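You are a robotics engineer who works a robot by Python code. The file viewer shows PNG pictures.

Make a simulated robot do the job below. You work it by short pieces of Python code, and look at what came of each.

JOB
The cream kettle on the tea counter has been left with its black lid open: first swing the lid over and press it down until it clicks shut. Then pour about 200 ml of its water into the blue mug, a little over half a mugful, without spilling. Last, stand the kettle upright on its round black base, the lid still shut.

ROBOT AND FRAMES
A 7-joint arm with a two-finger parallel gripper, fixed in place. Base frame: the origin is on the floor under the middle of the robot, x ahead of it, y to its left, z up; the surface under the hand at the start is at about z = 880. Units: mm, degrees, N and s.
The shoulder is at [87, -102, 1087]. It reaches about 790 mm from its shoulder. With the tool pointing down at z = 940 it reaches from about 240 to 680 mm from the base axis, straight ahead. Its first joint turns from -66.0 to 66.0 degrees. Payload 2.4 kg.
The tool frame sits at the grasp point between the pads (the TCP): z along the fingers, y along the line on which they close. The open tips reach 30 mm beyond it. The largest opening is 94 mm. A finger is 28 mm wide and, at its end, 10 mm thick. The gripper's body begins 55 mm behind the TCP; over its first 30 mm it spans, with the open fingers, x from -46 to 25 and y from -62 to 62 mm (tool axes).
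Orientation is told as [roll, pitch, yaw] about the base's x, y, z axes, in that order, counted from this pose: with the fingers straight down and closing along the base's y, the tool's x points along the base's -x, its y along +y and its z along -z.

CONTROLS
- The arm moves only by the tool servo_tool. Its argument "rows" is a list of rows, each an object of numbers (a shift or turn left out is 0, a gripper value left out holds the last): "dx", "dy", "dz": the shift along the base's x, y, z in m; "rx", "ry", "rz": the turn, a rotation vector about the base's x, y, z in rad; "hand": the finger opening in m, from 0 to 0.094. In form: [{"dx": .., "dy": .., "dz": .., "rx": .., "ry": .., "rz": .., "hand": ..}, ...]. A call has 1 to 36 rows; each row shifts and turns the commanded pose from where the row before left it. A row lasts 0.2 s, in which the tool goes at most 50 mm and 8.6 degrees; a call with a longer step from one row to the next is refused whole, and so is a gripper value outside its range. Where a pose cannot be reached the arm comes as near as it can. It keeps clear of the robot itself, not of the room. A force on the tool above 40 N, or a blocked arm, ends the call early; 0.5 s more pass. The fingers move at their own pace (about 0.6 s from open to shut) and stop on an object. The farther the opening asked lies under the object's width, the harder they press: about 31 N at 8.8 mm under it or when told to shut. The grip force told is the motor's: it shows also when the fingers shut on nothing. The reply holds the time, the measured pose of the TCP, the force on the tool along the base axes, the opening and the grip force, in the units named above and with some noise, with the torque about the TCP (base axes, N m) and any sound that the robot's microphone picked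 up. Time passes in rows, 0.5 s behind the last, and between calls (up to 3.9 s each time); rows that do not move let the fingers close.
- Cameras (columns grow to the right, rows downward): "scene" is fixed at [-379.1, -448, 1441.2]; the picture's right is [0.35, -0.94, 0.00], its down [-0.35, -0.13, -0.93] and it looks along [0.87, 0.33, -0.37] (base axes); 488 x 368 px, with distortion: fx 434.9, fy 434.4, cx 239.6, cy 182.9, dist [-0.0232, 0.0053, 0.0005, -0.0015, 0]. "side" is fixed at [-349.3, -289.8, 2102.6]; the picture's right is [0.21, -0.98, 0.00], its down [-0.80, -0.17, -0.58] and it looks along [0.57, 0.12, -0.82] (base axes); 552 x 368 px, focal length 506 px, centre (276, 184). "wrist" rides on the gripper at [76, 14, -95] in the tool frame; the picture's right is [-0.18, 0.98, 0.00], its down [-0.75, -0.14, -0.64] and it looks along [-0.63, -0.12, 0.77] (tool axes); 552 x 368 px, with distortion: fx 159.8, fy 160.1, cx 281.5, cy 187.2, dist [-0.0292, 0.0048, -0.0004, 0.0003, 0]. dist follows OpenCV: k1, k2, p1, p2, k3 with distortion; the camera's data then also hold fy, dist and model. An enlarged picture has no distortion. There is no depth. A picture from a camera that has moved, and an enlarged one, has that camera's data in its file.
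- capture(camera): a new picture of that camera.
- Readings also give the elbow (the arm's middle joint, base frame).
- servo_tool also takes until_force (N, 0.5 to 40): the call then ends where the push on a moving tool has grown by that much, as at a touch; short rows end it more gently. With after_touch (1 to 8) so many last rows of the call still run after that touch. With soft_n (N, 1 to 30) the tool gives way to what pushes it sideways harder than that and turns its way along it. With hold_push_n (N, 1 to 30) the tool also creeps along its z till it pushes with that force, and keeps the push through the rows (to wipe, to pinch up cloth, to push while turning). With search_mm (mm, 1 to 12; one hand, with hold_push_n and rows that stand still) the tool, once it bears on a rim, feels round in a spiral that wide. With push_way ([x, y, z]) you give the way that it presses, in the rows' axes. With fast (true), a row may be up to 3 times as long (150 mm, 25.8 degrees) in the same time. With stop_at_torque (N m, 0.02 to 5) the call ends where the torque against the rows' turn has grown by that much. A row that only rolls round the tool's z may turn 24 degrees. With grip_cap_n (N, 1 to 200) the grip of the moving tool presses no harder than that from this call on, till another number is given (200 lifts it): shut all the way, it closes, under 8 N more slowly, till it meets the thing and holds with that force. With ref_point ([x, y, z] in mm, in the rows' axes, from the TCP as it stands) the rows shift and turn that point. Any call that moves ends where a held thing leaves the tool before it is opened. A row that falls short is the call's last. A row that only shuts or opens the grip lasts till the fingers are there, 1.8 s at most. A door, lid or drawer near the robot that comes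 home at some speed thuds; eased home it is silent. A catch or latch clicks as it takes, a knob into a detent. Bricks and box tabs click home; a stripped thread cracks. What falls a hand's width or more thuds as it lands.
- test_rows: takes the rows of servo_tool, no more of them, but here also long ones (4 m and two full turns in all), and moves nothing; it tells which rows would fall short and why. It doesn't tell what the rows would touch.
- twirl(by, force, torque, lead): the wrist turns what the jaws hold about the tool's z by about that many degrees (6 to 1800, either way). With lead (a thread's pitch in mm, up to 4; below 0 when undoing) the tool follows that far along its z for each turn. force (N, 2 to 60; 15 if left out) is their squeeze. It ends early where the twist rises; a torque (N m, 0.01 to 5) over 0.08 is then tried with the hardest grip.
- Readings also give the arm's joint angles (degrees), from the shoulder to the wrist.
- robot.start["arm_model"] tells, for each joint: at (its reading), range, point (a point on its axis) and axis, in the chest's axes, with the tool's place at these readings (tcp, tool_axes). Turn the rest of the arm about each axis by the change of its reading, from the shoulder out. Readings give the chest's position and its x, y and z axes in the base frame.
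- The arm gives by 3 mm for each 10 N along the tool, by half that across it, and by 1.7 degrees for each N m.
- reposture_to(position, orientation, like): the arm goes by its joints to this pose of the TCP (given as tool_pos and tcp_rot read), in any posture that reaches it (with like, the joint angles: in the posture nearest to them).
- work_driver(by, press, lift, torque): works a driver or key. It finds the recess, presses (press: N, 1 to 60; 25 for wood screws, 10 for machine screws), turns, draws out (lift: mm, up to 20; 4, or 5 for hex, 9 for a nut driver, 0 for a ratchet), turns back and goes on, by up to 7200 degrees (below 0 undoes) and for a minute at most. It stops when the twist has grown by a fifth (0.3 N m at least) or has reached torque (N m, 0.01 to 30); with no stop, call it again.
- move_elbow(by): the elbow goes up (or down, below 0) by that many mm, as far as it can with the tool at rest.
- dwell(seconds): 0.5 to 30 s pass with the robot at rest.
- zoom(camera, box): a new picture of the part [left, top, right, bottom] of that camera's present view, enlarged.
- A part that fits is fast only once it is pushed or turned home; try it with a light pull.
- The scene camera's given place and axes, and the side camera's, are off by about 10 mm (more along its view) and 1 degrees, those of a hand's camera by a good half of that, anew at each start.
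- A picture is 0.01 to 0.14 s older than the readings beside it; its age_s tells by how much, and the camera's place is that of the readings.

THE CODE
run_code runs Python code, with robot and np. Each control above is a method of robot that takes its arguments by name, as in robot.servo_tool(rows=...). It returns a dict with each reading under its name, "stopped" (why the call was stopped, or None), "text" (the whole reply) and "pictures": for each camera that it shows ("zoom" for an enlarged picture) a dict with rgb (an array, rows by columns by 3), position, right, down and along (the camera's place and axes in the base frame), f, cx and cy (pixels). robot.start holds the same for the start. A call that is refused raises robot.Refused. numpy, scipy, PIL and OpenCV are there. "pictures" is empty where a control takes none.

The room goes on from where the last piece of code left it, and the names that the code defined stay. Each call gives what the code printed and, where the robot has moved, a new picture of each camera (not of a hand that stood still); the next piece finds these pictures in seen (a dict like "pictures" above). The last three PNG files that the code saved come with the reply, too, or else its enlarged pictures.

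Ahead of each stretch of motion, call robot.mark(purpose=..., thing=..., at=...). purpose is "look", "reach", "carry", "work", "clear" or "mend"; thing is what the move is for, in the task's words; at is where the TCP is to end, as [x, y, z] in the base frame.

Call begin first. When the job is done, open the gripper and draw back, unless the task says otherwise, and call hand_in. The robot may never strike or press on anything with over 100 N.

Request:
begin()

```text
The code runs in /workdir/runs/start0.
t: 0.0
tool_pos: [245.1, -309.0, 1265.8]
tcp_rot: [0.0, 0.0, 0.0]
wrist_force: [0.0, -0.2, -0.7]
ft_torque: [0.01, 0.03, 0.04]
finger_gap: 93.9
finger_force: 0.0
joint angles: [49.5, 3.1, -6.1, 90.6, 0.0, 95.5, -52.6]
elbow: [82.3, -96.7, 1411.3]
chest position: [-0.7, -0.2, 1120.6]
chest axes: [[1.0, 0.0, 0.0], [0.0, 1.0, 0.0], [0.0, 0.0, 1.0]]
at 0 s; pictures: scene, wrist, side
```

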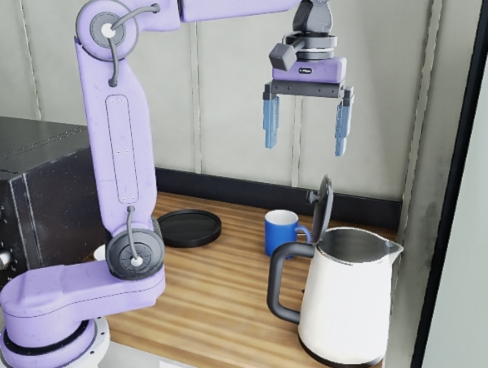

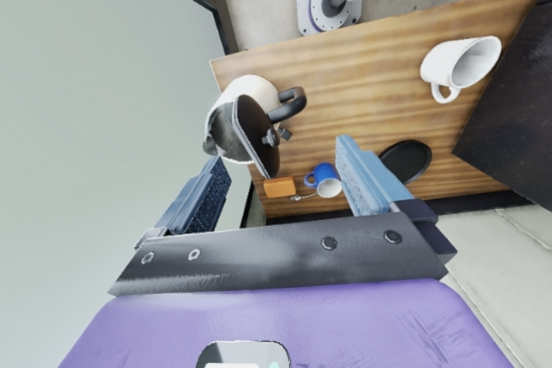

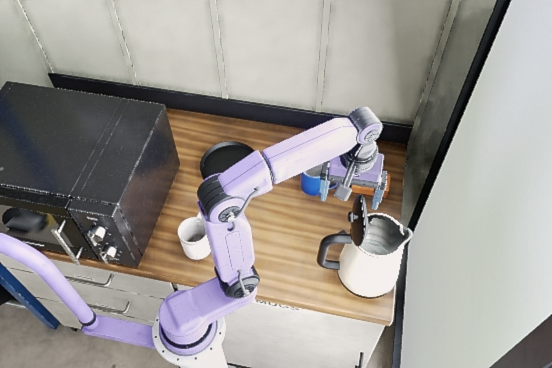

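```python
print(robot.start.keys())
print(robot.start['arm_model'])
print(robot.start['text'])
for k,p in robot.start['pictures'].items():
    print(k,{a:b for a,b in p.items() if a!='rgb'})
z1=robot.zoom(camera='scene',box=[250,165,420,368])
z2=robot.zoom(camera='side',box=[295,170,425,310])
z3=robot.zoom(camera='wrist',box=[195,60,355,210])
for z in (z1,z2,z3):
    p=z['pictures']['zoom'];print({a:b for a,b in p.items() if a!='rgb'},p['rgb'].shape)
```

```text
dict_keys(['stopped', 'text', 't', 'tool_pos', 'tcp_rot', 'wrist_force', 'ft_torque', 'finger_gap', 'finger_force', 'joint angles', 'elbow', 'chest position', 'chest axes', 'pictures', 'arm_model'])
{'at': [49.52, 3.1, -6.1, 90.55, 0.0, 95.55, -52.62], 'range': [[-64.0, 64.0], [-129.0, 129.0], [-84.0, 118.0], [2.0, 147.0], [-164.0, 164.0], [-115.0, 115.0], [-172.0, 172.0]], 'point': [[0.0, 0.0, -113.0], [87.0, -101.9, -33.0], [87.0, -101.9, 0.0], [84.2, -98.3, 292.4], [134.6, -164.3, 327.1], [245.1, -308.8, 344.7], [245.1, -308.8, 281.7]], 'axis': [[0.0, 0.0, -1.0], [0.0, 0.0, -1.0], [0.7946, 0.6071, 0.0], [0.7946, 0.6071, 0.0], [0.6043, -0.7909, 0.0966], [0.7946, 0.6071, -0.0001], [0.0, 0.0, -1.0]], 'slides': [False, False, False, False, False, False, False], 'tcp': [245.1, -308.8, 146.7], 'tool_axes': [[-1.0, -0.0001, 0.0], [-0.0001, 1.0, 0.0], [0.0, 0.0, -1.0]]}
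t: 0.0
tool_pos: [245.1, -309.0, 1265.8]
tcp_rot: [0.0, 0.0, 0.0]
wrist_force: [0.0, -0.2, -0.7]
ft_torque: [0.01, 0.03, 0.04]
finger_gap: 93.9
finger_force: 0.0
joint angles: [49.5, 3.1, -6.1, 90.6, 0.0, 95.5, -52.6]
elbow: [82.3, -96.7, 1411.3]
chest position: [-0.7, -0.2, 1120.6]
chest axes: [[1.0, 0.0, 0.0], [0.0, 1.0, 0.0], [0.0, 0.0, 1.0]]
scene {'position': array([-379.1, -448. , 1441.2]), 'right': array([ 0.3531, -0.9356,  0.    ]), 'down': array([-0.3475, -0.1311, -0.9285]), 'along': array([ 0.8687,  0.3278, -0.3714]), 'f': 434.9, 'cx': 239.6, 'cy': 182.9, 'fy': 434.4, 'dist': array([-0.0232,  0.0053,  0.0005, -0.0015,  0.    ]), 'model': 'radial', 'age_s': 0.103}
wrist {'position': array([ 169.1, -295.5, 1360.1]), 'right': array([1.834e-01, 9.830e-01, 2.000e-04]), 'down': array([ 0.7536, -0.1407,  0.6421]), 'along': array([ 0.6312, -0.1177, -0.7666]), 'f': 159.8, 'cx': 281.5, 'cy': 187.2, 'fy': 160.1, 'dist': array([-0.0292,  0.0048, -0.0004,  0.0003,  0.    ]), 'model': 'radial', 'age_s': 0.026}
side {'position': array([-349.3, -289.8, 2102.6]), 'right': array([ 0.2105, -0.9776,  0.    ]), 'down': array([-0.7976, -0.1717, -0.5783]), 'along': array([ 0.5653,  0.1217, -0.8158]), 'f': 505.5, 'cx': 276.0, 'cy': 184.0, 'age_s': 0.096}
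{'position': array([-379.1, -448. , 1441.2]), 'right': array([ 0.3531, -0.9356,  0.    ]), 'down': array([-0.3475, -0.1311, -0.9285]), 'along': array([ 0.8687,  0.3278, -0.3714]), 'f': 790.6, 'cx': 68.8, 'cy': 32.7, 'age_s': 0.103} (372, 488, 3)
{'position': array([-349.3, -289.8, 2102.6]), 'right': array([ 0.2105, -0.9776,  0.    ]), 'down': array([-0.7976, -0.1717, -0.5783]), 'along': array([ 0.5653,  0.1217, -0.8158]), 'f': 1328.8, 'cx': 55.2, 'cy': 36.8, 'age_s': 0.096} (368, 552, 3)
{'position': array([ 169.1, -295.5, 1360.1]), 'right': array([1.834e-01, 9.830e-01, 2.000e-04]), 'down': array([ 0.7536, -0.1407,  0.6421]), 'along': array([ 0.6312, -0.1177, -0.7666]), 'f': 389.1, 'cx': 292.5, 'cy': 316.2, 'age_s': 0.026} (372, 552, 3)
at 0 s; pictures: 002_zoom.png, 003_zoom.png, 004_zoom.png
```

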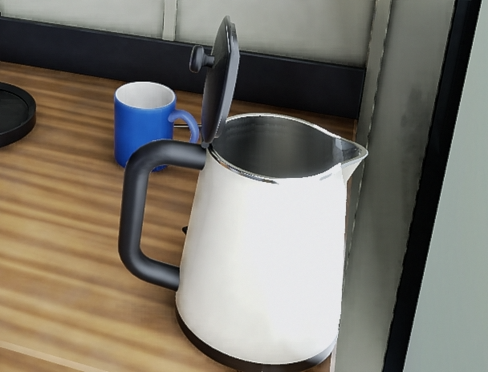

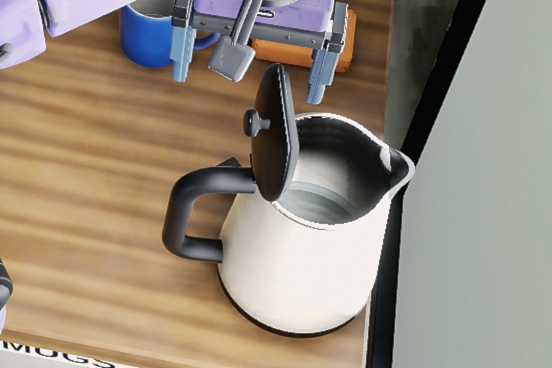

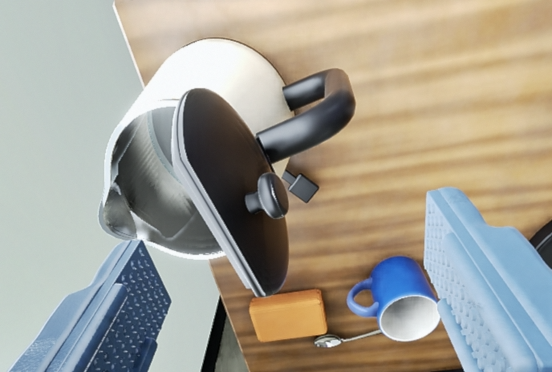

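```python
import cv2, pickle
from PIL import Image, ImageDraw
def ray(p,u,v):
    f=p['f'];fy=p.get('fy',f)
    if 'dist' in p:
        K=np.array([[f,0,p['cx']],[0,fy,p['cy']],[0,0,1.]])
        x,y=cv2.undistortPoints(np.array([[[u,v]]],float),K,np.array(p['dist'],float))[0,0]
    else: x,y=(u-p['cx'])/f,(v-p['cy'])/fy
    d=x*p['right']+y*p['down']+p['along']
    return np.array(p['position'],float),d/np.linalg.norm(d)
def onz(p,u,v,z):
    o,d=ray(p,u,v);return o+d*(z-o[2])/d[2]
def proj(p,X):
    X=np.atleast_2d(np.array(X,float))-p['position']
    x=X@p['right']/(X@p['along']);y=X@p['down']/(X@p['along'])
    if 'dist' in p:
        k1,k2,p1,p2,k3=p['dist'];r2=x*x+y*y;s=1+k1*r2+k2*r2*r2+k3*r2**3
        x,y=x*s+2*p1*x*y+p2*(r2+2*x*x),y*s+p1*(r2+2*y*y)+2*p2*x*y
    return np.c_[p['cx']+p['f']*x,p['cy']+p.get('fy',p['f'])*y]
def tri(*obs):
    A=np.zeros((3,3));b=np.zeros(3);rs=[]
    for p,u,v in obs:
        o,d=ray(p,u,v);M=np.eye(3)-np.outer(d,d);A+=M;b+=M@o;rs.append((o,M))
    X=np.linalg.solve(A,b)
    return X.round(1),[round(float(np.linalg.norm(M@(X-o))),1) for o,M in rs]
def Z(cam,box):
    return robot.zoom(camera=cam,box=box)['pictures']['zoom']
def save(p,name,s=2,grid=0,pts=None):
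    im=Image.fromarray(p['rgb']).resize((p['rgb'].shape[1]*s,p['rgb'].shape[0]*s),Image.LANCZOS)
    d=ImageDraw.Draw(im)
    if grid:
        for x in range(0,p['rgb'].shape[1],grid):
            d.line([( (x+.5)*s,0),((x+.5)*s,8)],fill=(255,0,0));d.text((x*s+2,8),str(x),fill=(255,0,0))
            for y in range(0,p['rgb'].shape[0],grid):
                d.ellipse([(x+.5)*s-1,(y+.5)*s-1,(x+.5)*s+1,(y+.5)*s+1],fill=(255,0,0))
        for y in range(0,p['rgb'].shape[0],grid):
            d.text((2,y*s),str(y),fill=(255,0,0))
    if pts is not None:
        for u,v in proj(p,pts):
            d.ellipse([(u+.5)*s-1.5,(v+.5)*s-1.5,(u+.5)*s+1.5,(v+.5)*s+1.5],fill=(0,255,0))
    im.save(name)
P0=robot.start['pictures']
zs=z1['pictures']['zoom'];zd=z2['pictures']['zoom'];zw=z3['pictures']['zoom']
save(zs,'a.png',2,25);save(zd,'b.png',2,25);save(zw,'c.png',2,25)
```

```text
at 0 s; pictures: a.png, b.png, c.png
```

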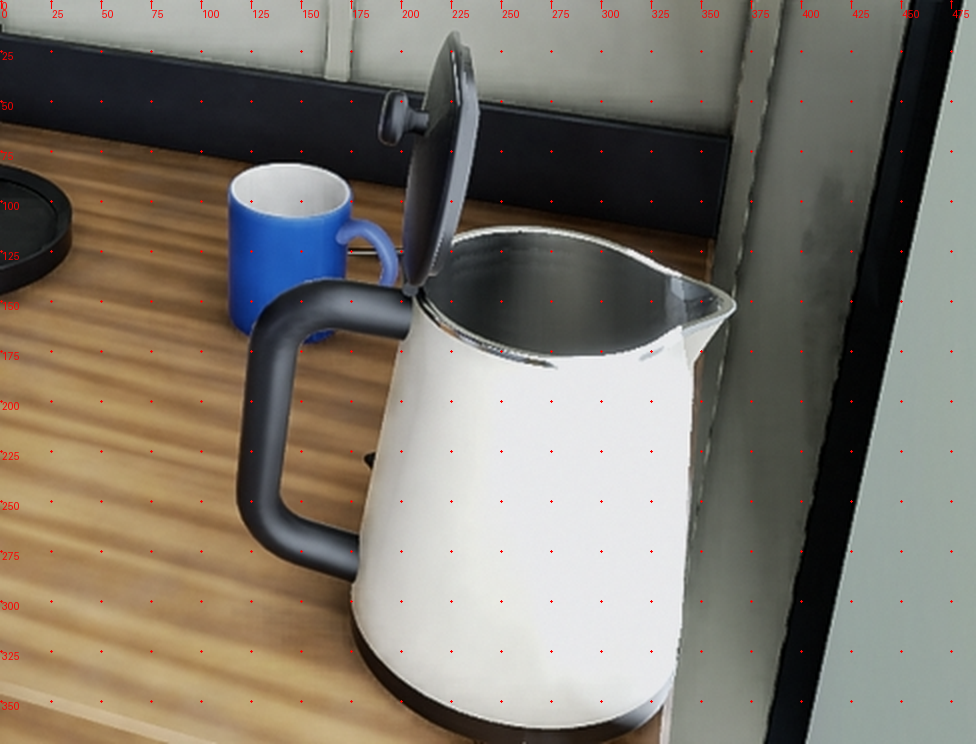

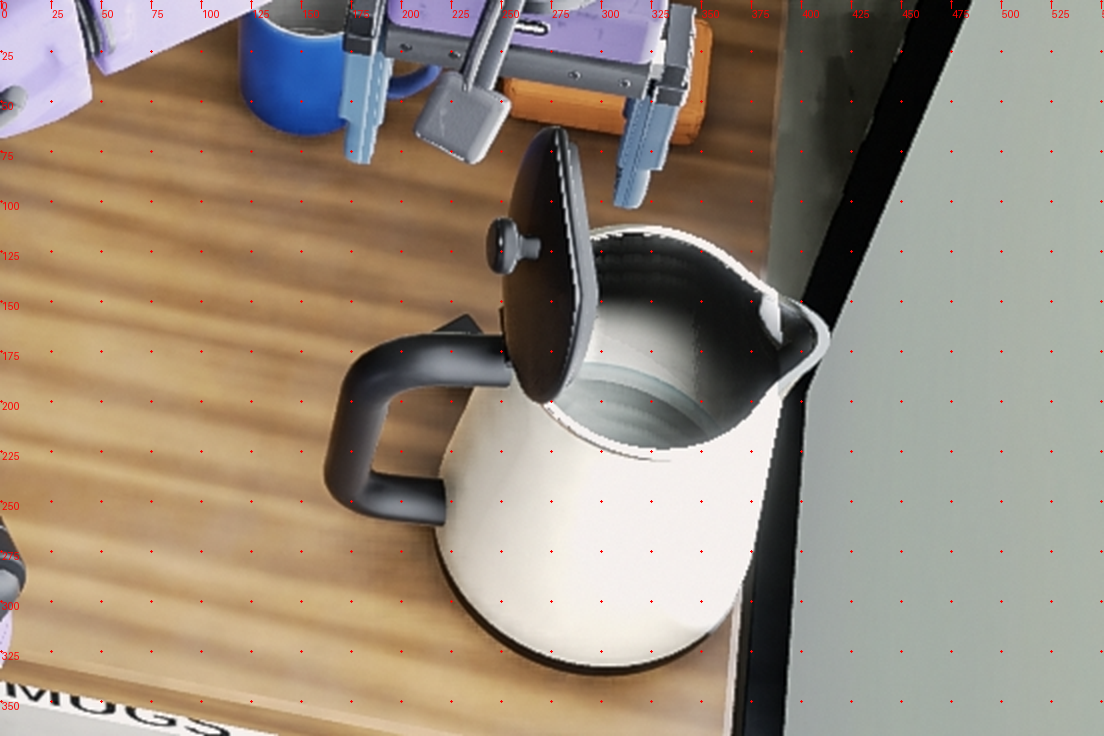

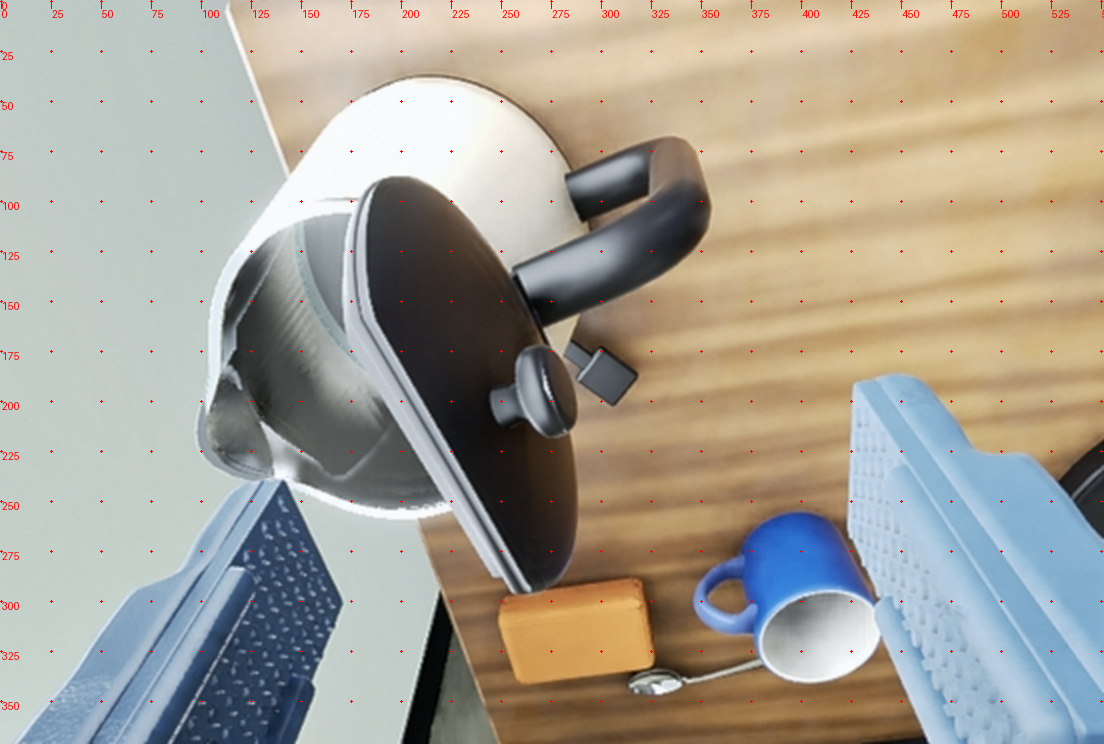

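```python
h=lambda p,u,v:(p,u/2-.25,v/2-.25)
print('spout',tri(h(zs,735,305),h(zd,829,340),h(zw,205,455)))
print('knob',tri(h(zs,393,118),h(zd,502,246),h(zw,547,391)))
print('knob base',tri(h(zs,424,124),h(zd,535,249),h(zw,497,407)))
print('handle top root',tri(h(zs,410,314),h(zd,508,361),h(zw,530,297)))
print('handle bottom root',tri(h(zs,358,558),h(zd,444,503),h(zw,575,198)))
print('mug rim',tri(h(zs,291,190),h(zw,819,636)))
print('finger L',tri((P0['scene'],270,147),h(zd,358,160)))
print('finger R',tri((P0['scene'],339,155),h(zd,627,205)))
a=Z('scene',[145,195,235,260]);b=Z('side',[185,130,275,195]);c=Z('wrist',[360,120,450,195])
save(a,'a.png',2,25);save(b,'b.png',2,25);save(c,'c.png',2,25)
bs,bd,bw=a,b,c
```

```text
spout (array([ 285.8, -476.1, 1078.9]), [5.0, 0.8, 5.7])
knob (array([ 250. , -325.3, 1163.2]), [3.9, 1.1, 5.0])
knob base (array([ 252.7, -339.1, 1161.2]), [3.4, 1.0, 4.4])
handle top root (array([ 253.4, -338. , 1065.6]), [4.3, 2.5, 6.7])
handle bottom root (array([ 249.8, -322.8,  926.9]), [3.4, 4.0, 7.2])
mug rim (array([ 500.1, -215.3,  994.5]), [4.5, 4.5])
finger L (array([ 224.9, -266.4, 1247.4]), [2.7, 2.7])
finger R (array([ 226.3, -369.8, 1246.5]), [2.3, 2.3])
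at 0 s; pictures: a.png, b.png, c.png
```

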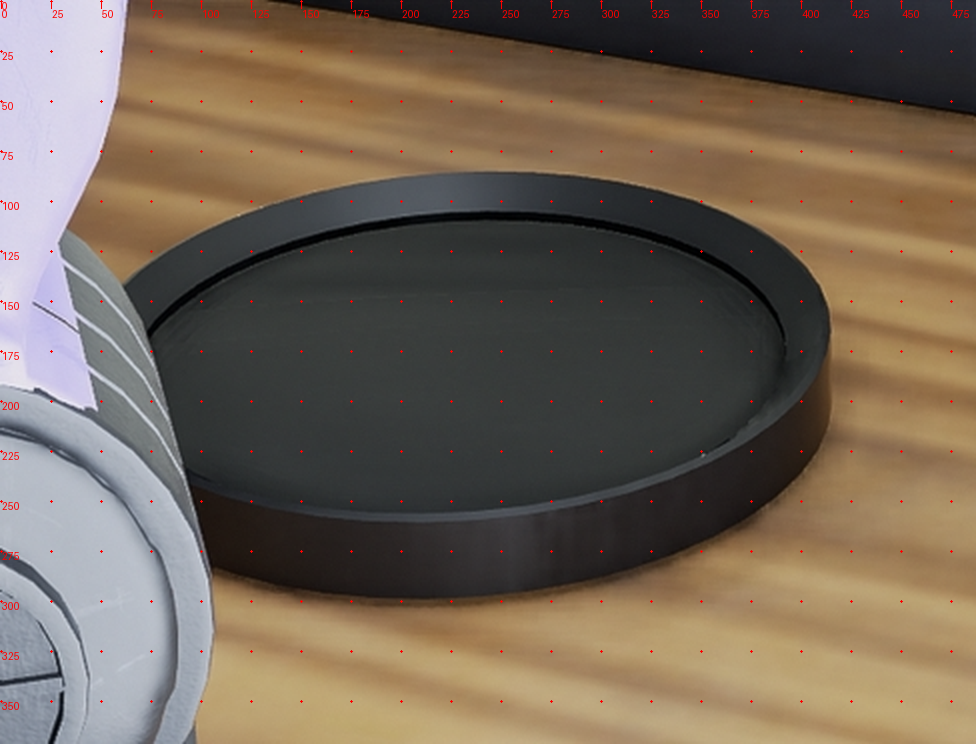

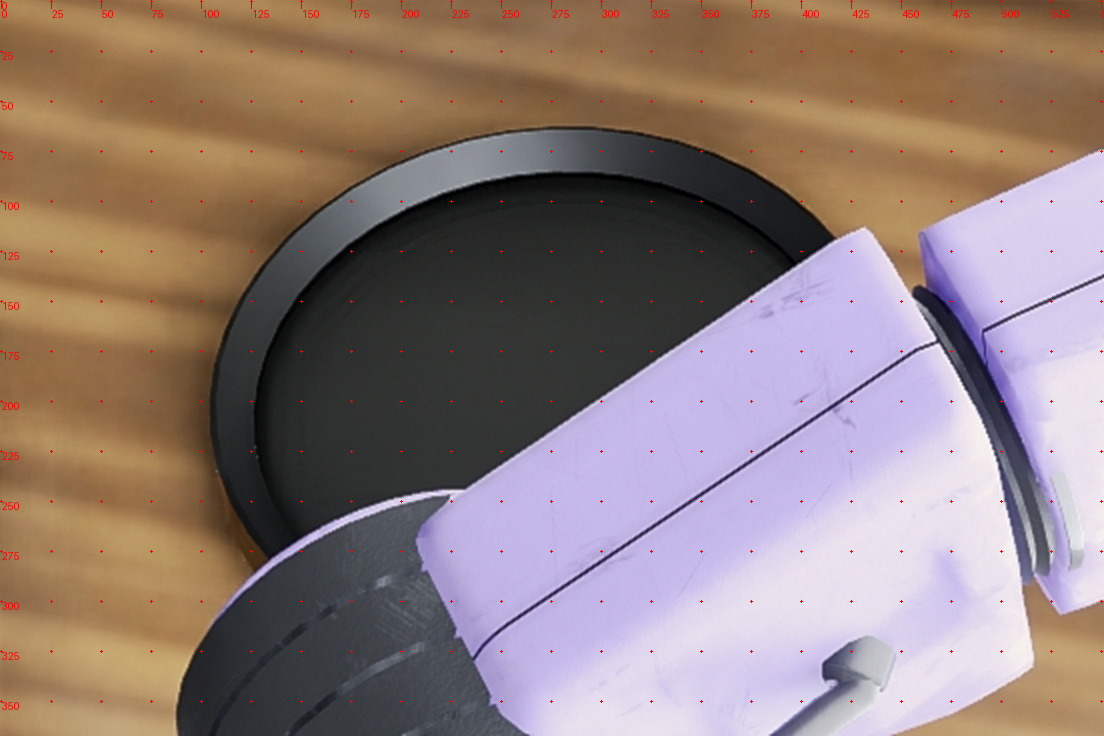

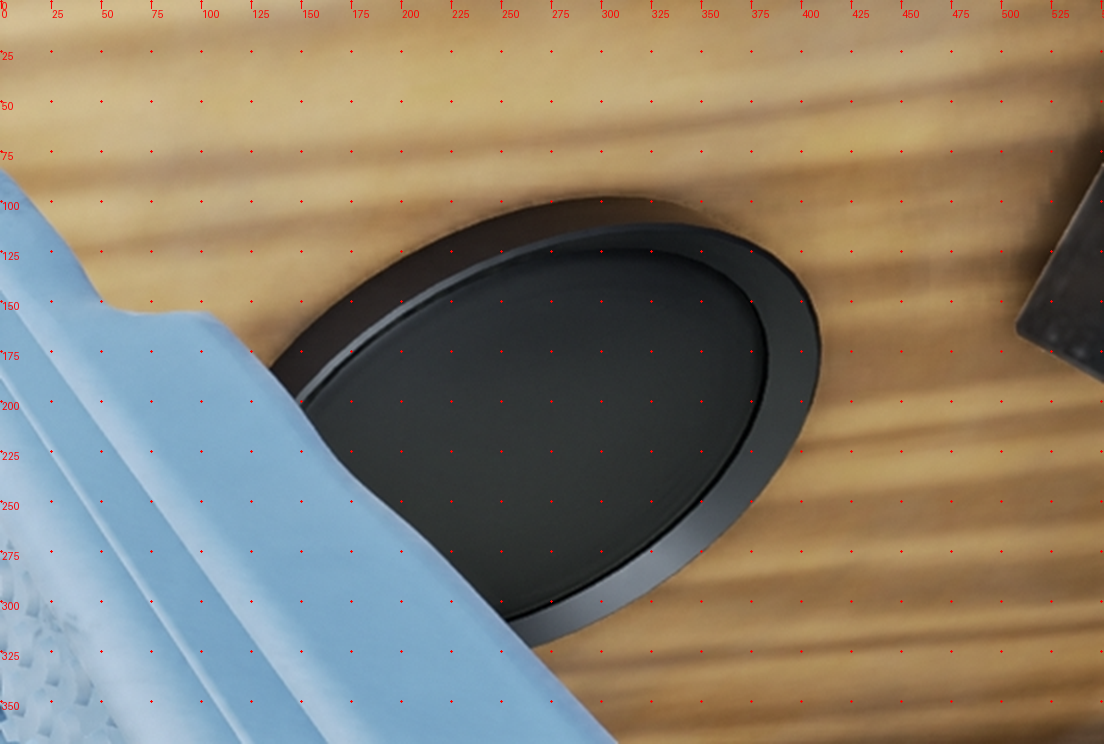

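```python
gs=Z('scene',[250,60,370,165]);gd=Z('side',[305,150,405,217])
tcp=np.array(robot.start['tool_pos'])
pts=[tcp+[sx*7,sy*y,-30] for sx in(-1,1) for sy in (-1,1) for y in (47,57)]+[tcp+[-76,14,95]]
save(gs,'a.png',2,25,pts);save(gd,'b.png',2,25,pts);save(P0['wrist'],'c.png',2,25,pts)
```

```text
at 0 s; pictures: a.png, b.png, c.png
```

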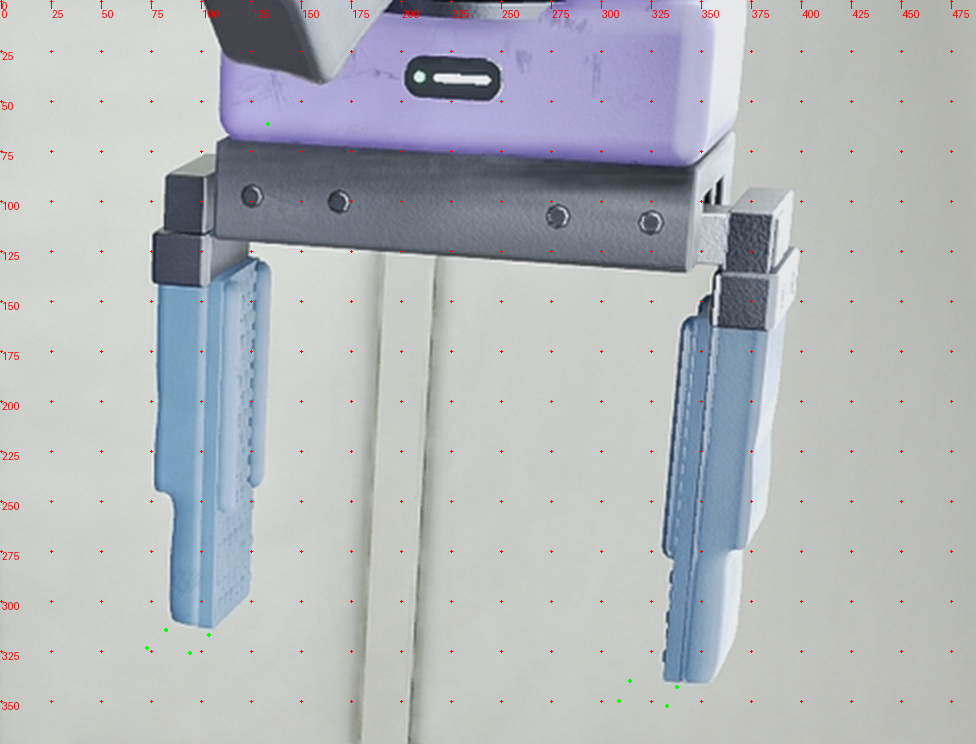

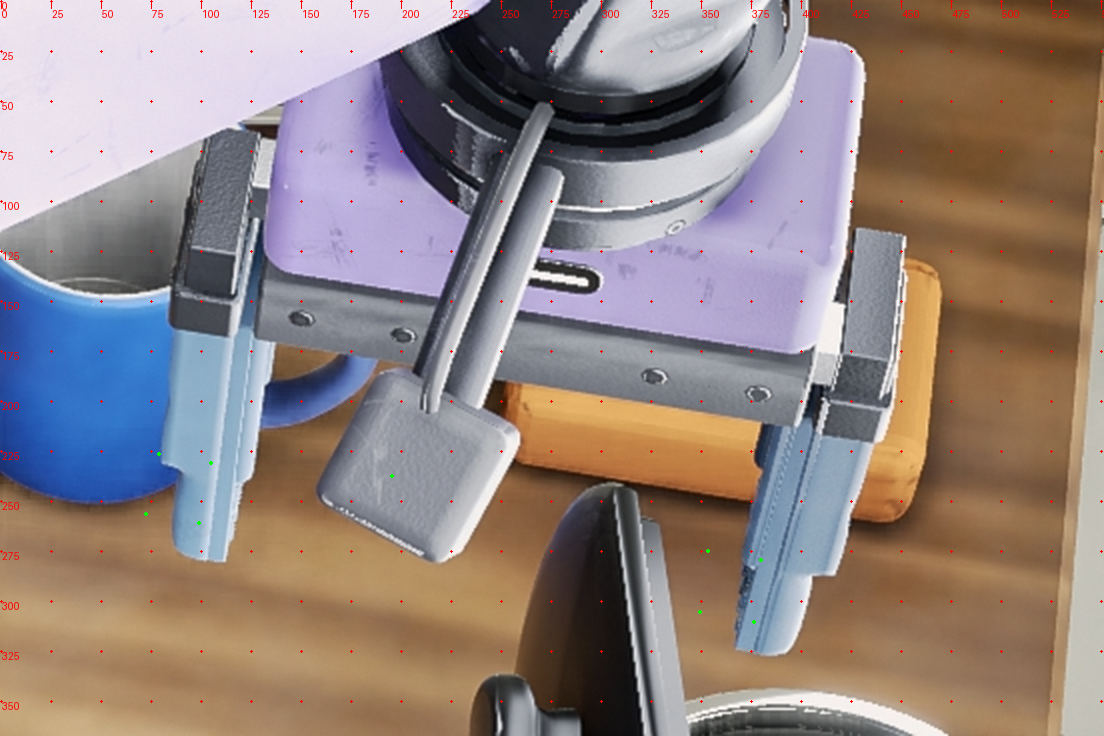

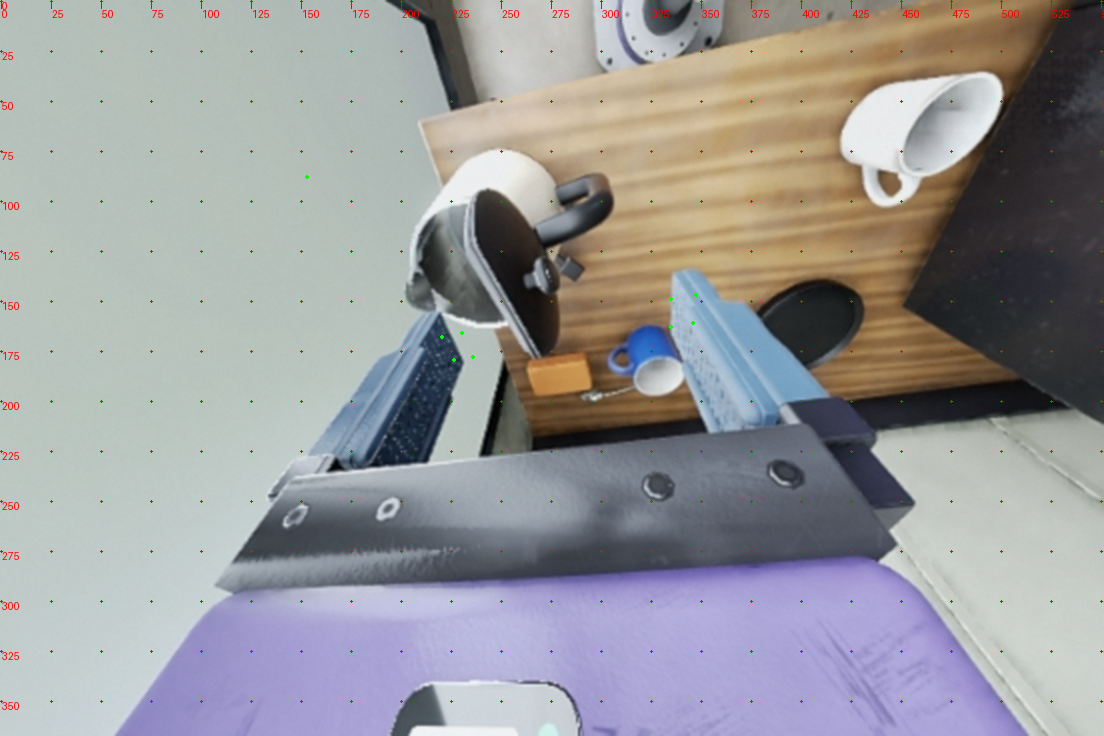

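```python
w1=Z('wrist',[190,40,310,120]);w2=Z('wrist',[250,150,360,225]);w3=Z('wrist',[130,110,430,300])
save(w1,'a.png',2,25);save(w2,'b.png',2,25);save(w3,'c.png',2,25)
```

```text
at 0 s; pictures: a.png, b.png, c.png
```

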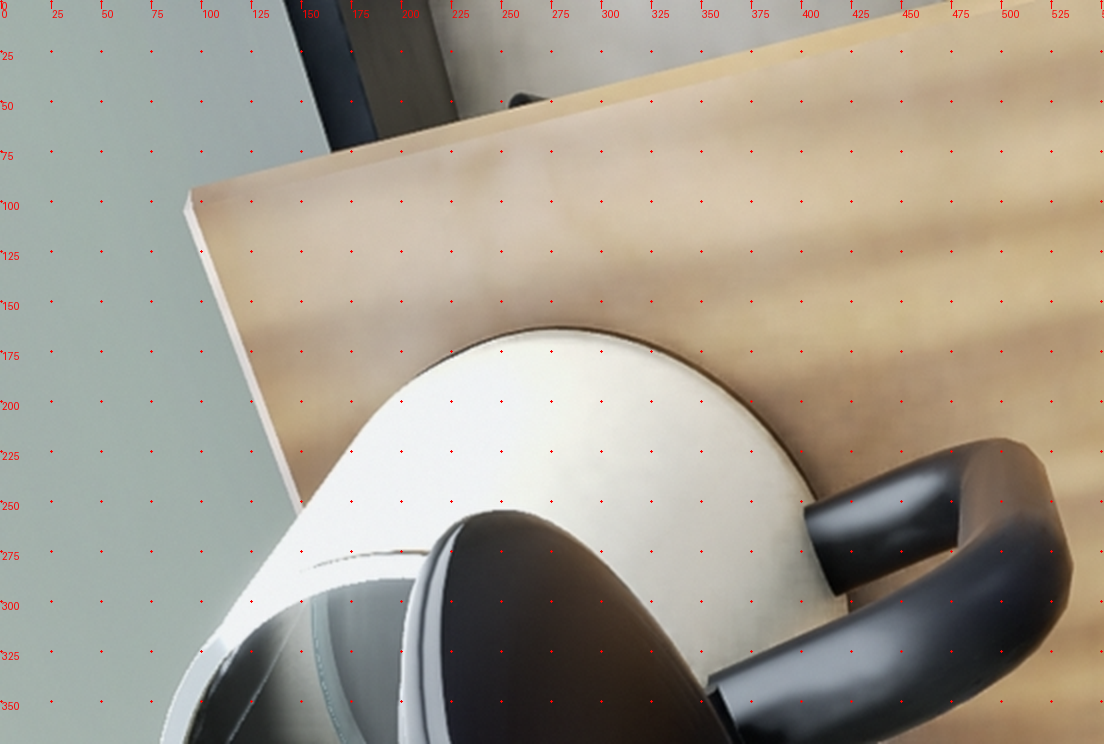

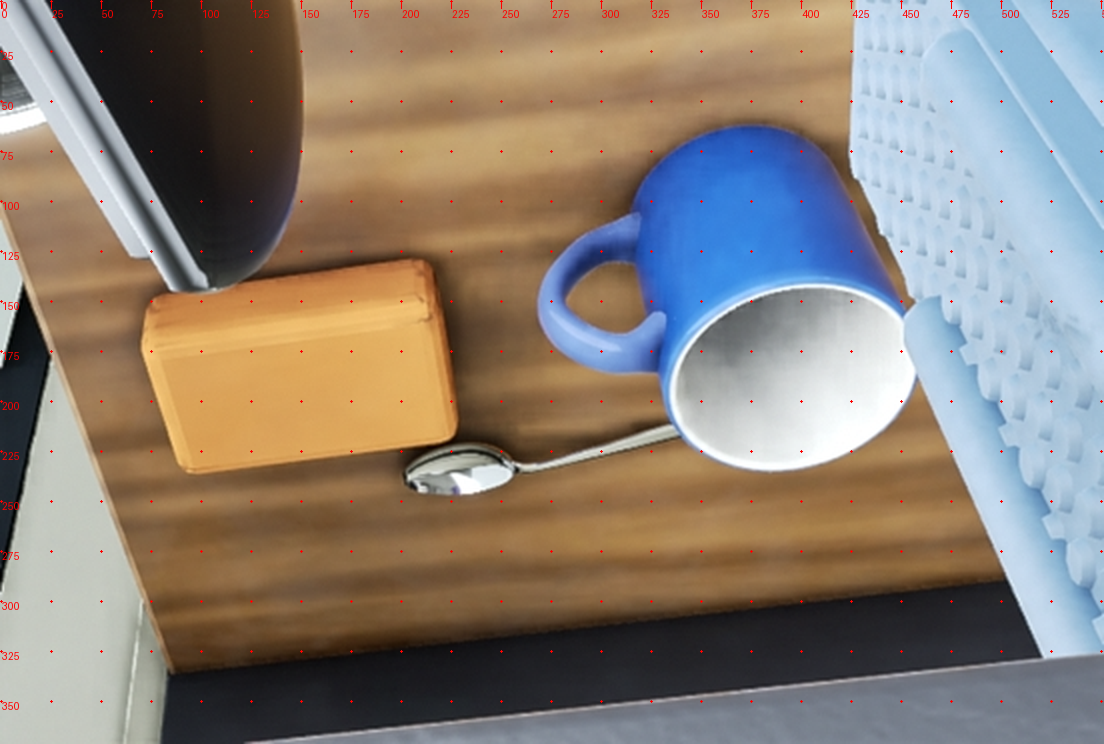

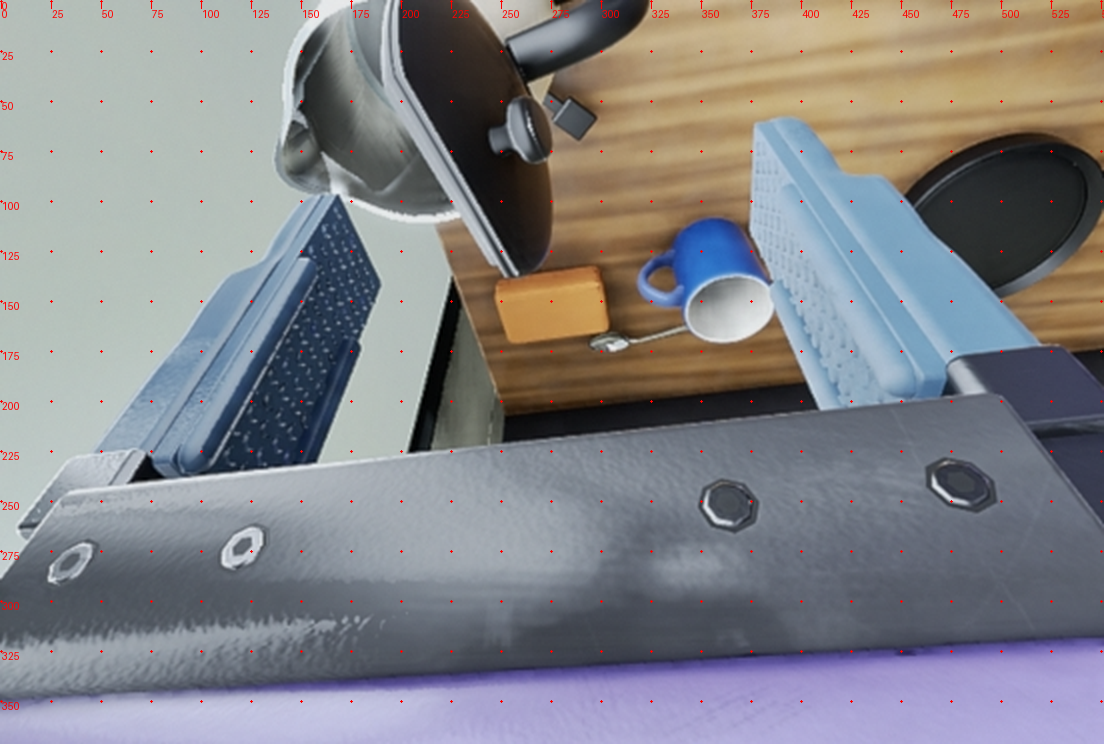

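```python
d1=Z('side',[290,245,425,335]);d2=Z('side',[130,95,430,295]);s1=Z('scene',[245,198,330,262])
save(d1,'a.png',2,25);save(d2,'b.png',2,25);save(s1,'c.png',2,25)
```

```text
at 0 s; pictures: a.png, b.png, c.png
```

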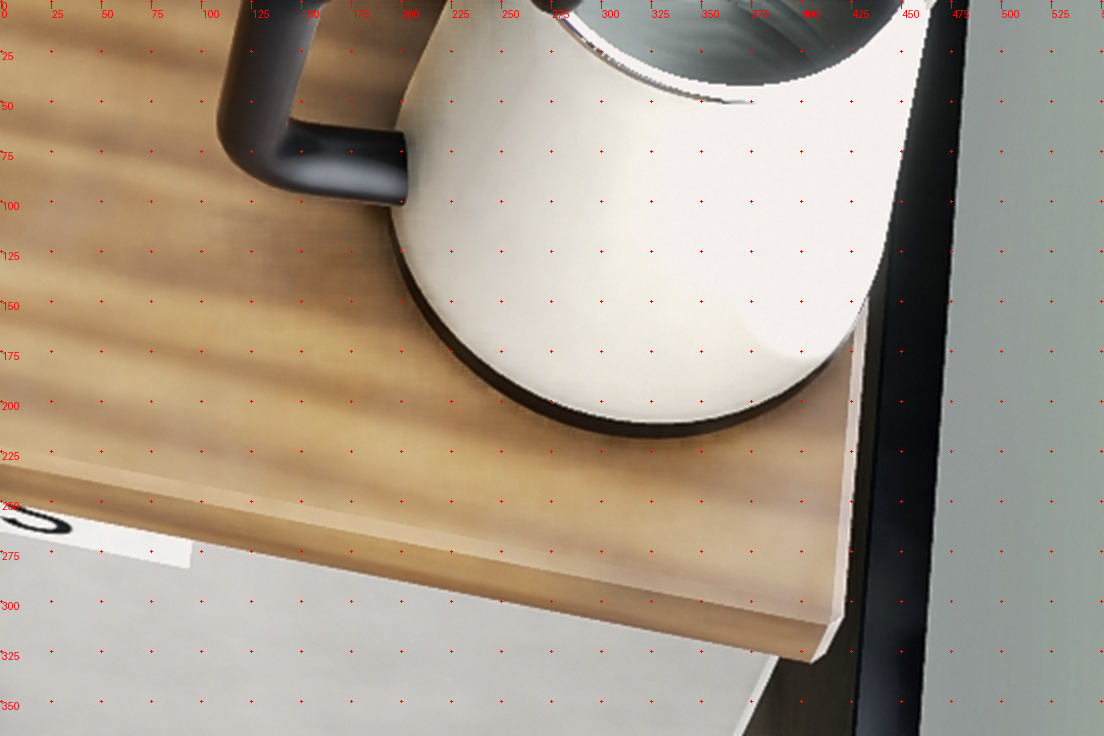

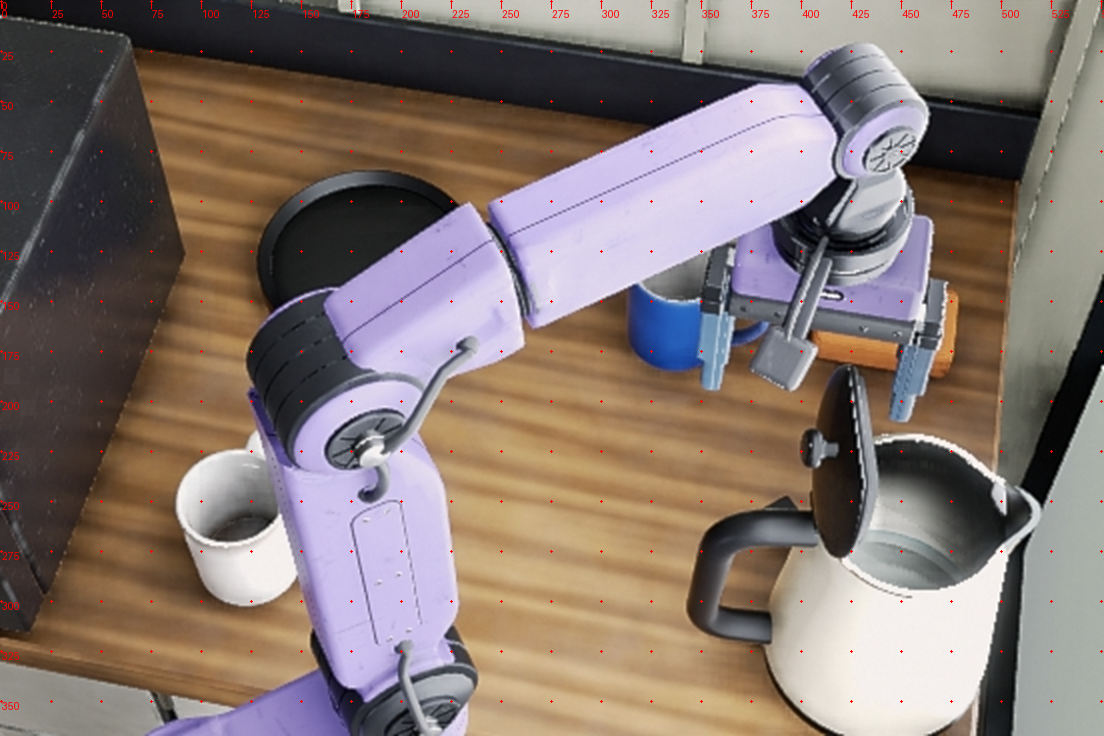

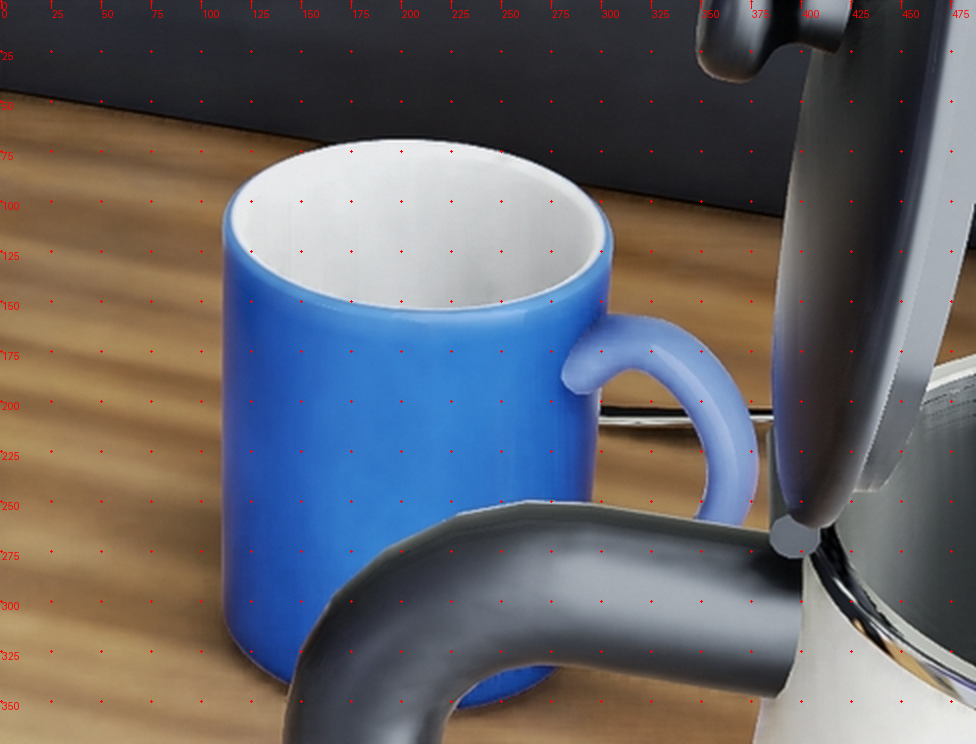

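```python
from scipy.optimize import least_squares
from scipy.spatial.transform import Rotation as Rot
R0=np.diag([-1.,1,-1])
def toolR(r): return Rot.from_euler('xyz',r['tcp_rot'],degrees=True).as_matrix()@R0
def pose(r): return np.array(r['tool_pos'],float),toolR(r)
PAR={};PRI={}
def par(n,v,s): PAR[n]=np.atleast_1d(np.array(v,float));PRI[n]=(PAR[n].copy(),np.ones(len(PAR[n]))*np.array(s,float))
for c_ in('scene','side'): par(c_,[0]*6,[8,8,14,.012,.012,.012])
par('wrist',[0]*6,[4,4,7,.007,.007,.007])
def fix(p,cam,Q=None):
    Q=Q or PAR;c=Q[cam];B=np.c_[p['right'],p['down'],p['along']];B2=B@Rot.from_rotvec(c[3:]).as_matrix()
    q=dict(p);q['position']=p['position']+B@c[:3];q['right'],q['down'],q['along']=B2.T;return q
OBS={}
def rays(p,cam,px,Q):
    q=fix(p,cam,Q);px=np.atleast_2d(np.array(px,float))/2
    if 'dist' in q: D=np.array([ray(q,u,v)[1] for u,v in px])
    else:
        D=np.outer((px[:,0]-q['cx'])/q['f'],q['right'])+np.outer((px[:,1]-q['cy'])/q['f'],q['down'])+q['along'];D/=np.linalg.norm(D,axis=1)[:,None]
    return q['position'],D,q
def o_pt(name,p,cam,px,fn,s=.7):
    def f(Q):
        o,D,q=rays(p,cam,px,Q);X=np.atleast_2d(fn(Q))-o;E=X-D*(X*D).sum(1)[:,None]
        return E.ravel()/s
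    OBS[name]=f
TH=np.linspace(0,2*np.pi,121)
def curve_res(o,D,C):
    V=C-o;L=np.linalg.norm(V,axis=1);U=V/L[:,None];M=U[1:]+U[:-1];M/=np.linalg.norm(M,axis=1)[:,None]
    i=(D@M.T).argmax(1);N=np.cross(U[i],U[i+1]);N/=np.linalg.norm(N,axis=1)[:,None]
    return (N*D).sum(1)*L[i]
def circ(x,y,z,r): return np.c_[x+r*np.cos(TH),y+r*np.sin(TH),z+0*TH]
def o_cv(name,p,cam,px,fn,s=.7):
    def f(Q):
        o,D,q=rays(p,cam,px,Q);return curve_res(o,D,np.array(fn(Q),float))/s
    OBS[name]=f
def solve(show=True):
    ks=list(PAR);n=np.cumsum([0]+[len(PAR[k]) for k in ks]);sc=np.concatenate([PRI[k][1] for k in ks]);m=np.concatenate([PRI[k][0] for k in ks])
    un=lambda x:{k:x[n[i]:n[i+1]] for i,k in enumerate(ks)}
    def F(x):
        Q=un(x);return np.concatenate([(x-m)/sc]+[f(Q) for f in OBS.values()])
    r=least_squares(F,np.concatenate([PAR[k] for k in ks]),x_scale=np.minimum(sc,5),loss='soft_l1',f_scale=2,max_nfev=40)
    PAR.update(un(r.x));sd=un(np.sqrt(np.diag(np.linalg.inv(r.jac.T@r.jac))))
    if show:
        for k in ks: print(k,PAR[k].round(3),'+-',sd[k].round(3))
        print({k:round(float(np.sqrt((f(PAR)**2).mean())),1) for k,f in OBS.items()})
np.set_printoptions(suppress=True,linewidth=160)
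par('screw',[18,22,40,-64],20);par('tip',[11,48,30],[3,1.5,1.5])
def screws(Q): x,a,b,z=Q['screw'];return np.array([[x,b,z],[x,a,z],[x,-a,z],[x,-b,z]])
def tips(Q,gap=93.9): x,y,z=Q['tip'];y=y+(gap-93.9)/2;return np.array([[x,y,z],[x,-y,z],[-x,y,z],[-x,-y,z]])
T0=pose(robot.start);W=lambda T,X:T[0]+np.array(X)@T[1].T
o_pt('scr_s',gs,'scene',[(252,196),(338,202),(557,216),(651,222)],lambda Q:W(T0,screws(Q)),.5)
o_pt('scr_d',gd,'side',[(301,318),(403,335),(654,377),(758,394)],lambda Q:W(T0,screws(Q)),.5)
o_pt('scr_w',w3,'wrist',[(961,484),(730,504),(242,549),(70,564)],lambda Q:W(T0,screws(Q)),.3)
o_pt('tip_s',gs,'scene',[(213,628),(664,681),(251,597)],lambda Q:W(T0,tips(Q)[:3]),1)
o_pt('tip_d',gd,'side',[(227,561),(735,650)],lambda Q:W(T0,tips(Q)[:2]),1)
o_pt('tip_w',zw,'wrist',[(853,383),(283,480),(848,527),(342,603)],lambda Q:W(T0,tips(Q)),1)
par('zc',880,5);par('cfr',[130,-480],50);par('cbr',[730,-440],50);par('cyaw',0,.3)
o_pt('cfr_d',d1,'side',[(833,606)],lambda Q:[*Q['cfr'],Q['zc'][0]],1.5)
o_pt('cfr_w',w1,'wrist',[(193,207)],lambda Q:[*Q['cfr'],Q['zc'][0]],1.5)
o_pt('cbr_d',d2,'side',[(1015,181)],lambda Q:[*Q['cbr'],Q['zc'][0]],2)
o_pt('cbr_w',w2,'wrist',[(175,673)],lambda Q:[*Q['cbr'],Q['zc'][0]],2)
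o_pt('cbr_s',zs,'scene',[(712,238)],lambda Q:[*Q['cbr'],Q['zc'][0]],2)
def cline(Q,k):
    a=Q['cyaw'][0];p=np.r_[Q[k],Q['zc']];return p+np.outer(np.linspace(-50,900,20),[-np.sin(a),np.cos(a),0])
o_cv('back_s',s1,'scene',[(2,91),(310,141),(600,188),(780,216)],lambda Q:cline(Q,'cbr'),1)
o_cv('back_s2',bs,'scene',[(380,2),(974,114)],lambda Q:cline(Q,'cbr'),1)
o_cv('back_d',d2,'side',[(140,48),(400,87),(650,125),(930,168)],lambda Q:cline(Q,'cbr'),1.5)
o_cv('back_w',w2,'wrist',[(200,671),(600,626),(1000,581)],lambda Q:cline(Q,'cbr'),1)
o_cv('front_d',d1,'side',[(20,452),(400,524),(700,581)],lambda Q:cline(Q,'cfr'),1.5)
o_cv('front_w',w1,'wrist',[(500,133),(800,61),(1000,13)],lambda Q:cline(Q,'cfr'),1.5)
OBS['square']=lambda Q:np.array([(Q['cbr']-Q['cfr'])@[-np.sin(Q['cyaw'][0]),np.cos(Q['cyaw'][0])]])/2
par('base',[530,30,900,92],50)
o_cv('base_s',bs,'scene',[(130,280),(240,211),(370,179),(500,171),(640,186),(760,232),(831,325),(780,418),(660,482),(540,511),(400,521),(280,512),(200,490)],lambda Q:circ(*Q['base']))
o_cv('base_d',bd,'side',[(265,550),(211,410),(240,305),(330,207),(450,146),(575,127),(700,149),(825,230)],lambda Q:circ(*Q['base']))
o_cv('base_w',bw,'wrist',[(298,398),(400,310),(540,242),(665,222),(770,254),(821,350),(780,467),(680,571),(540,645)],lambda Q:circ(*Q['base']))
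o_cv('baseb_s',bs,'scene',[(215,567),(320,590),(450,598),(600,581),(730,534),(810,463)],lambda Q:circ(*Q['base'][:2],Q['zc'][0],Q['base'][3]),1)
o_cv('baseb_w',bw,'wrist',[(274,368),(370,282),(490,219),(610,196)],lambda Q:circ(*Q['base'][:2],Q['zc'][0],Q['base'][3]),1)
par('mug',[510,-210,980,39],50)
o_cv('mug_s',s1,'scene',[(231,218),(270,168),(340,145),(410,139),(500,152),(570,184),(603,235),(560,284),(500,304),(430,310),(340,298),(265,268)],lambda Q:circ(*Q['mug']))
o_cv('mug_w',w2,'wrist',[(669,390),(695,334),(750,296),(820,284),(885,304),(905,395),(850,449),(770,470),(700,450)],lambda Q:circ(*Q['mug']))
o_cv('mug_d',gd,'side',[(3,260),(50,287),(110,297),(165,290)],lambda Q:circ(*Q['mug']))
par('knob',[250,-325,1160],50)
for p,c_,px in((zs,'scene',(393,118)),(zd,'side',(502,246)),(zw,'wrist',(546,391))): o_pt('knob'+c_,p,c_,[px],lambda Q:Q['knob'],1)
par('kc',[275,-395],50);par('krim',[1075,60],50);par('kfoot',[893,78,77],20)
o_cv('krim_s',zs,'scene',[(460,243),(520,233),(580,239),(630,256),(620,354),(570,356),(510,346),(460,324),(432,298)],lambda Q:circ(*Q['kc'],*Q['krim']),1)
o_cv('krim_d',zd,'side',[(600,240),(650,233),(700,244),(740,271),(745,421),(705,443),(660,449),(610,440),(570,419)],lambda Q:circ(*Q['kc'],*Q['krim']),1)
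o_cv('krim_w',zw,'wrist',[(345,213),(295,222),(255,251),(228,298),(340,495),(390,508),(435,505)],lambda Q:circ(*Q['kc'],*Q['krim']),1)
o_cv('kw_s',zs,'scene',[(356,625),(385,670),(440,706),(530,728),(600,720),(650,696)],lambda Q:circ(*Q['kc'],*Q['kfoot'][:2]),1)
o_cv('kw_d',d1,'side',[(405,255),(450,328),(530,391),(650,423),(750,407),(820,362)],lambda Q:circ(*Q['kc'],*Q['kfoot'][:2]),1)
o_cv('kb_d',d1,'side',[(440,332),(530,406),(650,438),(750,419)],lambda Q:circ(*Q['kc'],Q['zc'][0],Q['kfoot'][2]),1)
o_cv('kb_w',w1,'wrist',[(440,359),(560,325),(680,353),(780,437)],lambda Q:circ(*Q['kc'],Q['zc'][0],Q['kfoot'][2]),1.5)
o_cv('kb_s',zs,'scene',[(358,653),(390,695),(440,726),(490,742)],lambda Q:circ(*Q['kc'],Q['zc'][0],Q['kfoot'][2]),1)
import time;t=time.time();solve();print(time.time()-t)
```

```text
scene [-4.954 -0.346 11.955 -0.01  -0.003 -0.004] +- [2.491 1.934 5.716 0.002 0.004 0.002]
side [-0.346  0.726 -2.287  0.004 -0.006  0.01 ] +- [2.885 3.531 9.043 0.003 0.003 0.003]
wrist [ 3.442  2.447  8.189  0.004 -0.003 -0.01 ] +- [0.329 1.042 1.839 0.003 0.003 0.003]
screw [ 24.505  21.625  39.293 -64.266] +- [0.819 0.269 0.411 1.75 ]
tip [13.439 47.782 30.081] +- [0.5   0.541 1.372]
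zc [881.554] +- [3.281]
cfr [ 153.828 -465.393] +- [1.685 1.938]
cbr [ 732.974 -466.288] +- [5.073 2.596]
cyaw [-0.002] +- [0.004]
base [530.909  50.703 901.632  89.951] +- [3.344 3.478 3.159 0.833]
mug [ 516.532 -206.814  976.023   37.955] +- [2.891 1.579 2.686 0.401]
knob [ 256.452 -319.797 1154.32 ] +- [1.396 0.676 2.122]
kc [ 272.582 -391.308] +- [1.112 0.984]
krim [1074.851   55.003] +- [2.05 0.56]
kfoot [895.084  78.032  77.344] +- [3.571 1.117 1.05 ]
{'scr_s': 0.2, 'scr_d': 0.2, 'scr_w': 0.2, 'tip_s': 0.3, 'tip_d': 0.3, 'tip_w': 0.3, 'cfr_d': 0.1, 'cfr_w': 0.3, 'cbr_d': 0.4, 'cbr_w': 0.3, 'cbr_s': 0.7, 'back_s': 0.5, 'back_s2': 2.4, 'back_d': 0.2, 'back_w': 0.4, 'front_d': 0.8, 'front_w': 0.5, 'square': 0.1, 'base_s': 0.8, 'base_d': 0.6, 'base_w': 0.4, 'baseb_s': 0.7, 'baseb_w': 0.8, 'mug_s': 0.3, 'mug_w': 0.4, 'mug_d': 0.6, 'knobscene': 0.0, 'knobside': 0.2, 'knobwrist': 0.2, 'krim_s': 0.8, 'krim_d': 0.9, 'krim_w': 0.3, 'kw_s': 0.8, 'kw_d': 0.3, 'kb_d': 0.4, 'kb_w': 0.6, 'kb_s': 0.7}
3.21224045753479
at 0 s; pictures: none, as the robot has not moved
```

```python
def T3(*o): return tri(*[(fix(p,c),u/2,v/2) for p,c,u,v in o])
print('spout',T3((zs,'scene',736,306),(zd,'side',830,340),(zw,'wrist',203,452)))
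print('htop',T3((zs,'scene',410,314),(zd,'side',508,361),(zw,'wrist',530,297)))
print('hbot',T3((zs,'scene',358,558),(zd,'side',444,503),(zw,'wrist',575,198)))
print('switch',onz(fix(zw,'wrist'),606/2,378/2,905))
k1=Z('side',[340,190,420,262]);k2=Z('scene',[305,170,410,270]);k3=Z('wrist',[198,88,285,182])
save(k1,'a.png',2,25);save(k2,'b.png',2,25);save(k3,'c.png',2,25)
```

```text
spout (array([ 289. , -470.4, 1073.8]), [0.8, 0.6, 0.4])
htop (array([ 259.5, -332.4, 1056.4]), [0.9, 0.2, 0.9])
hbot (array([ 255.6, -317.2,  916.3]), [0.7, 0.3, 0.6])
switch [ 353.73573983 -316.69331088  905.        ]
at 0 s; pictures: a.png, b.png, c.png
```

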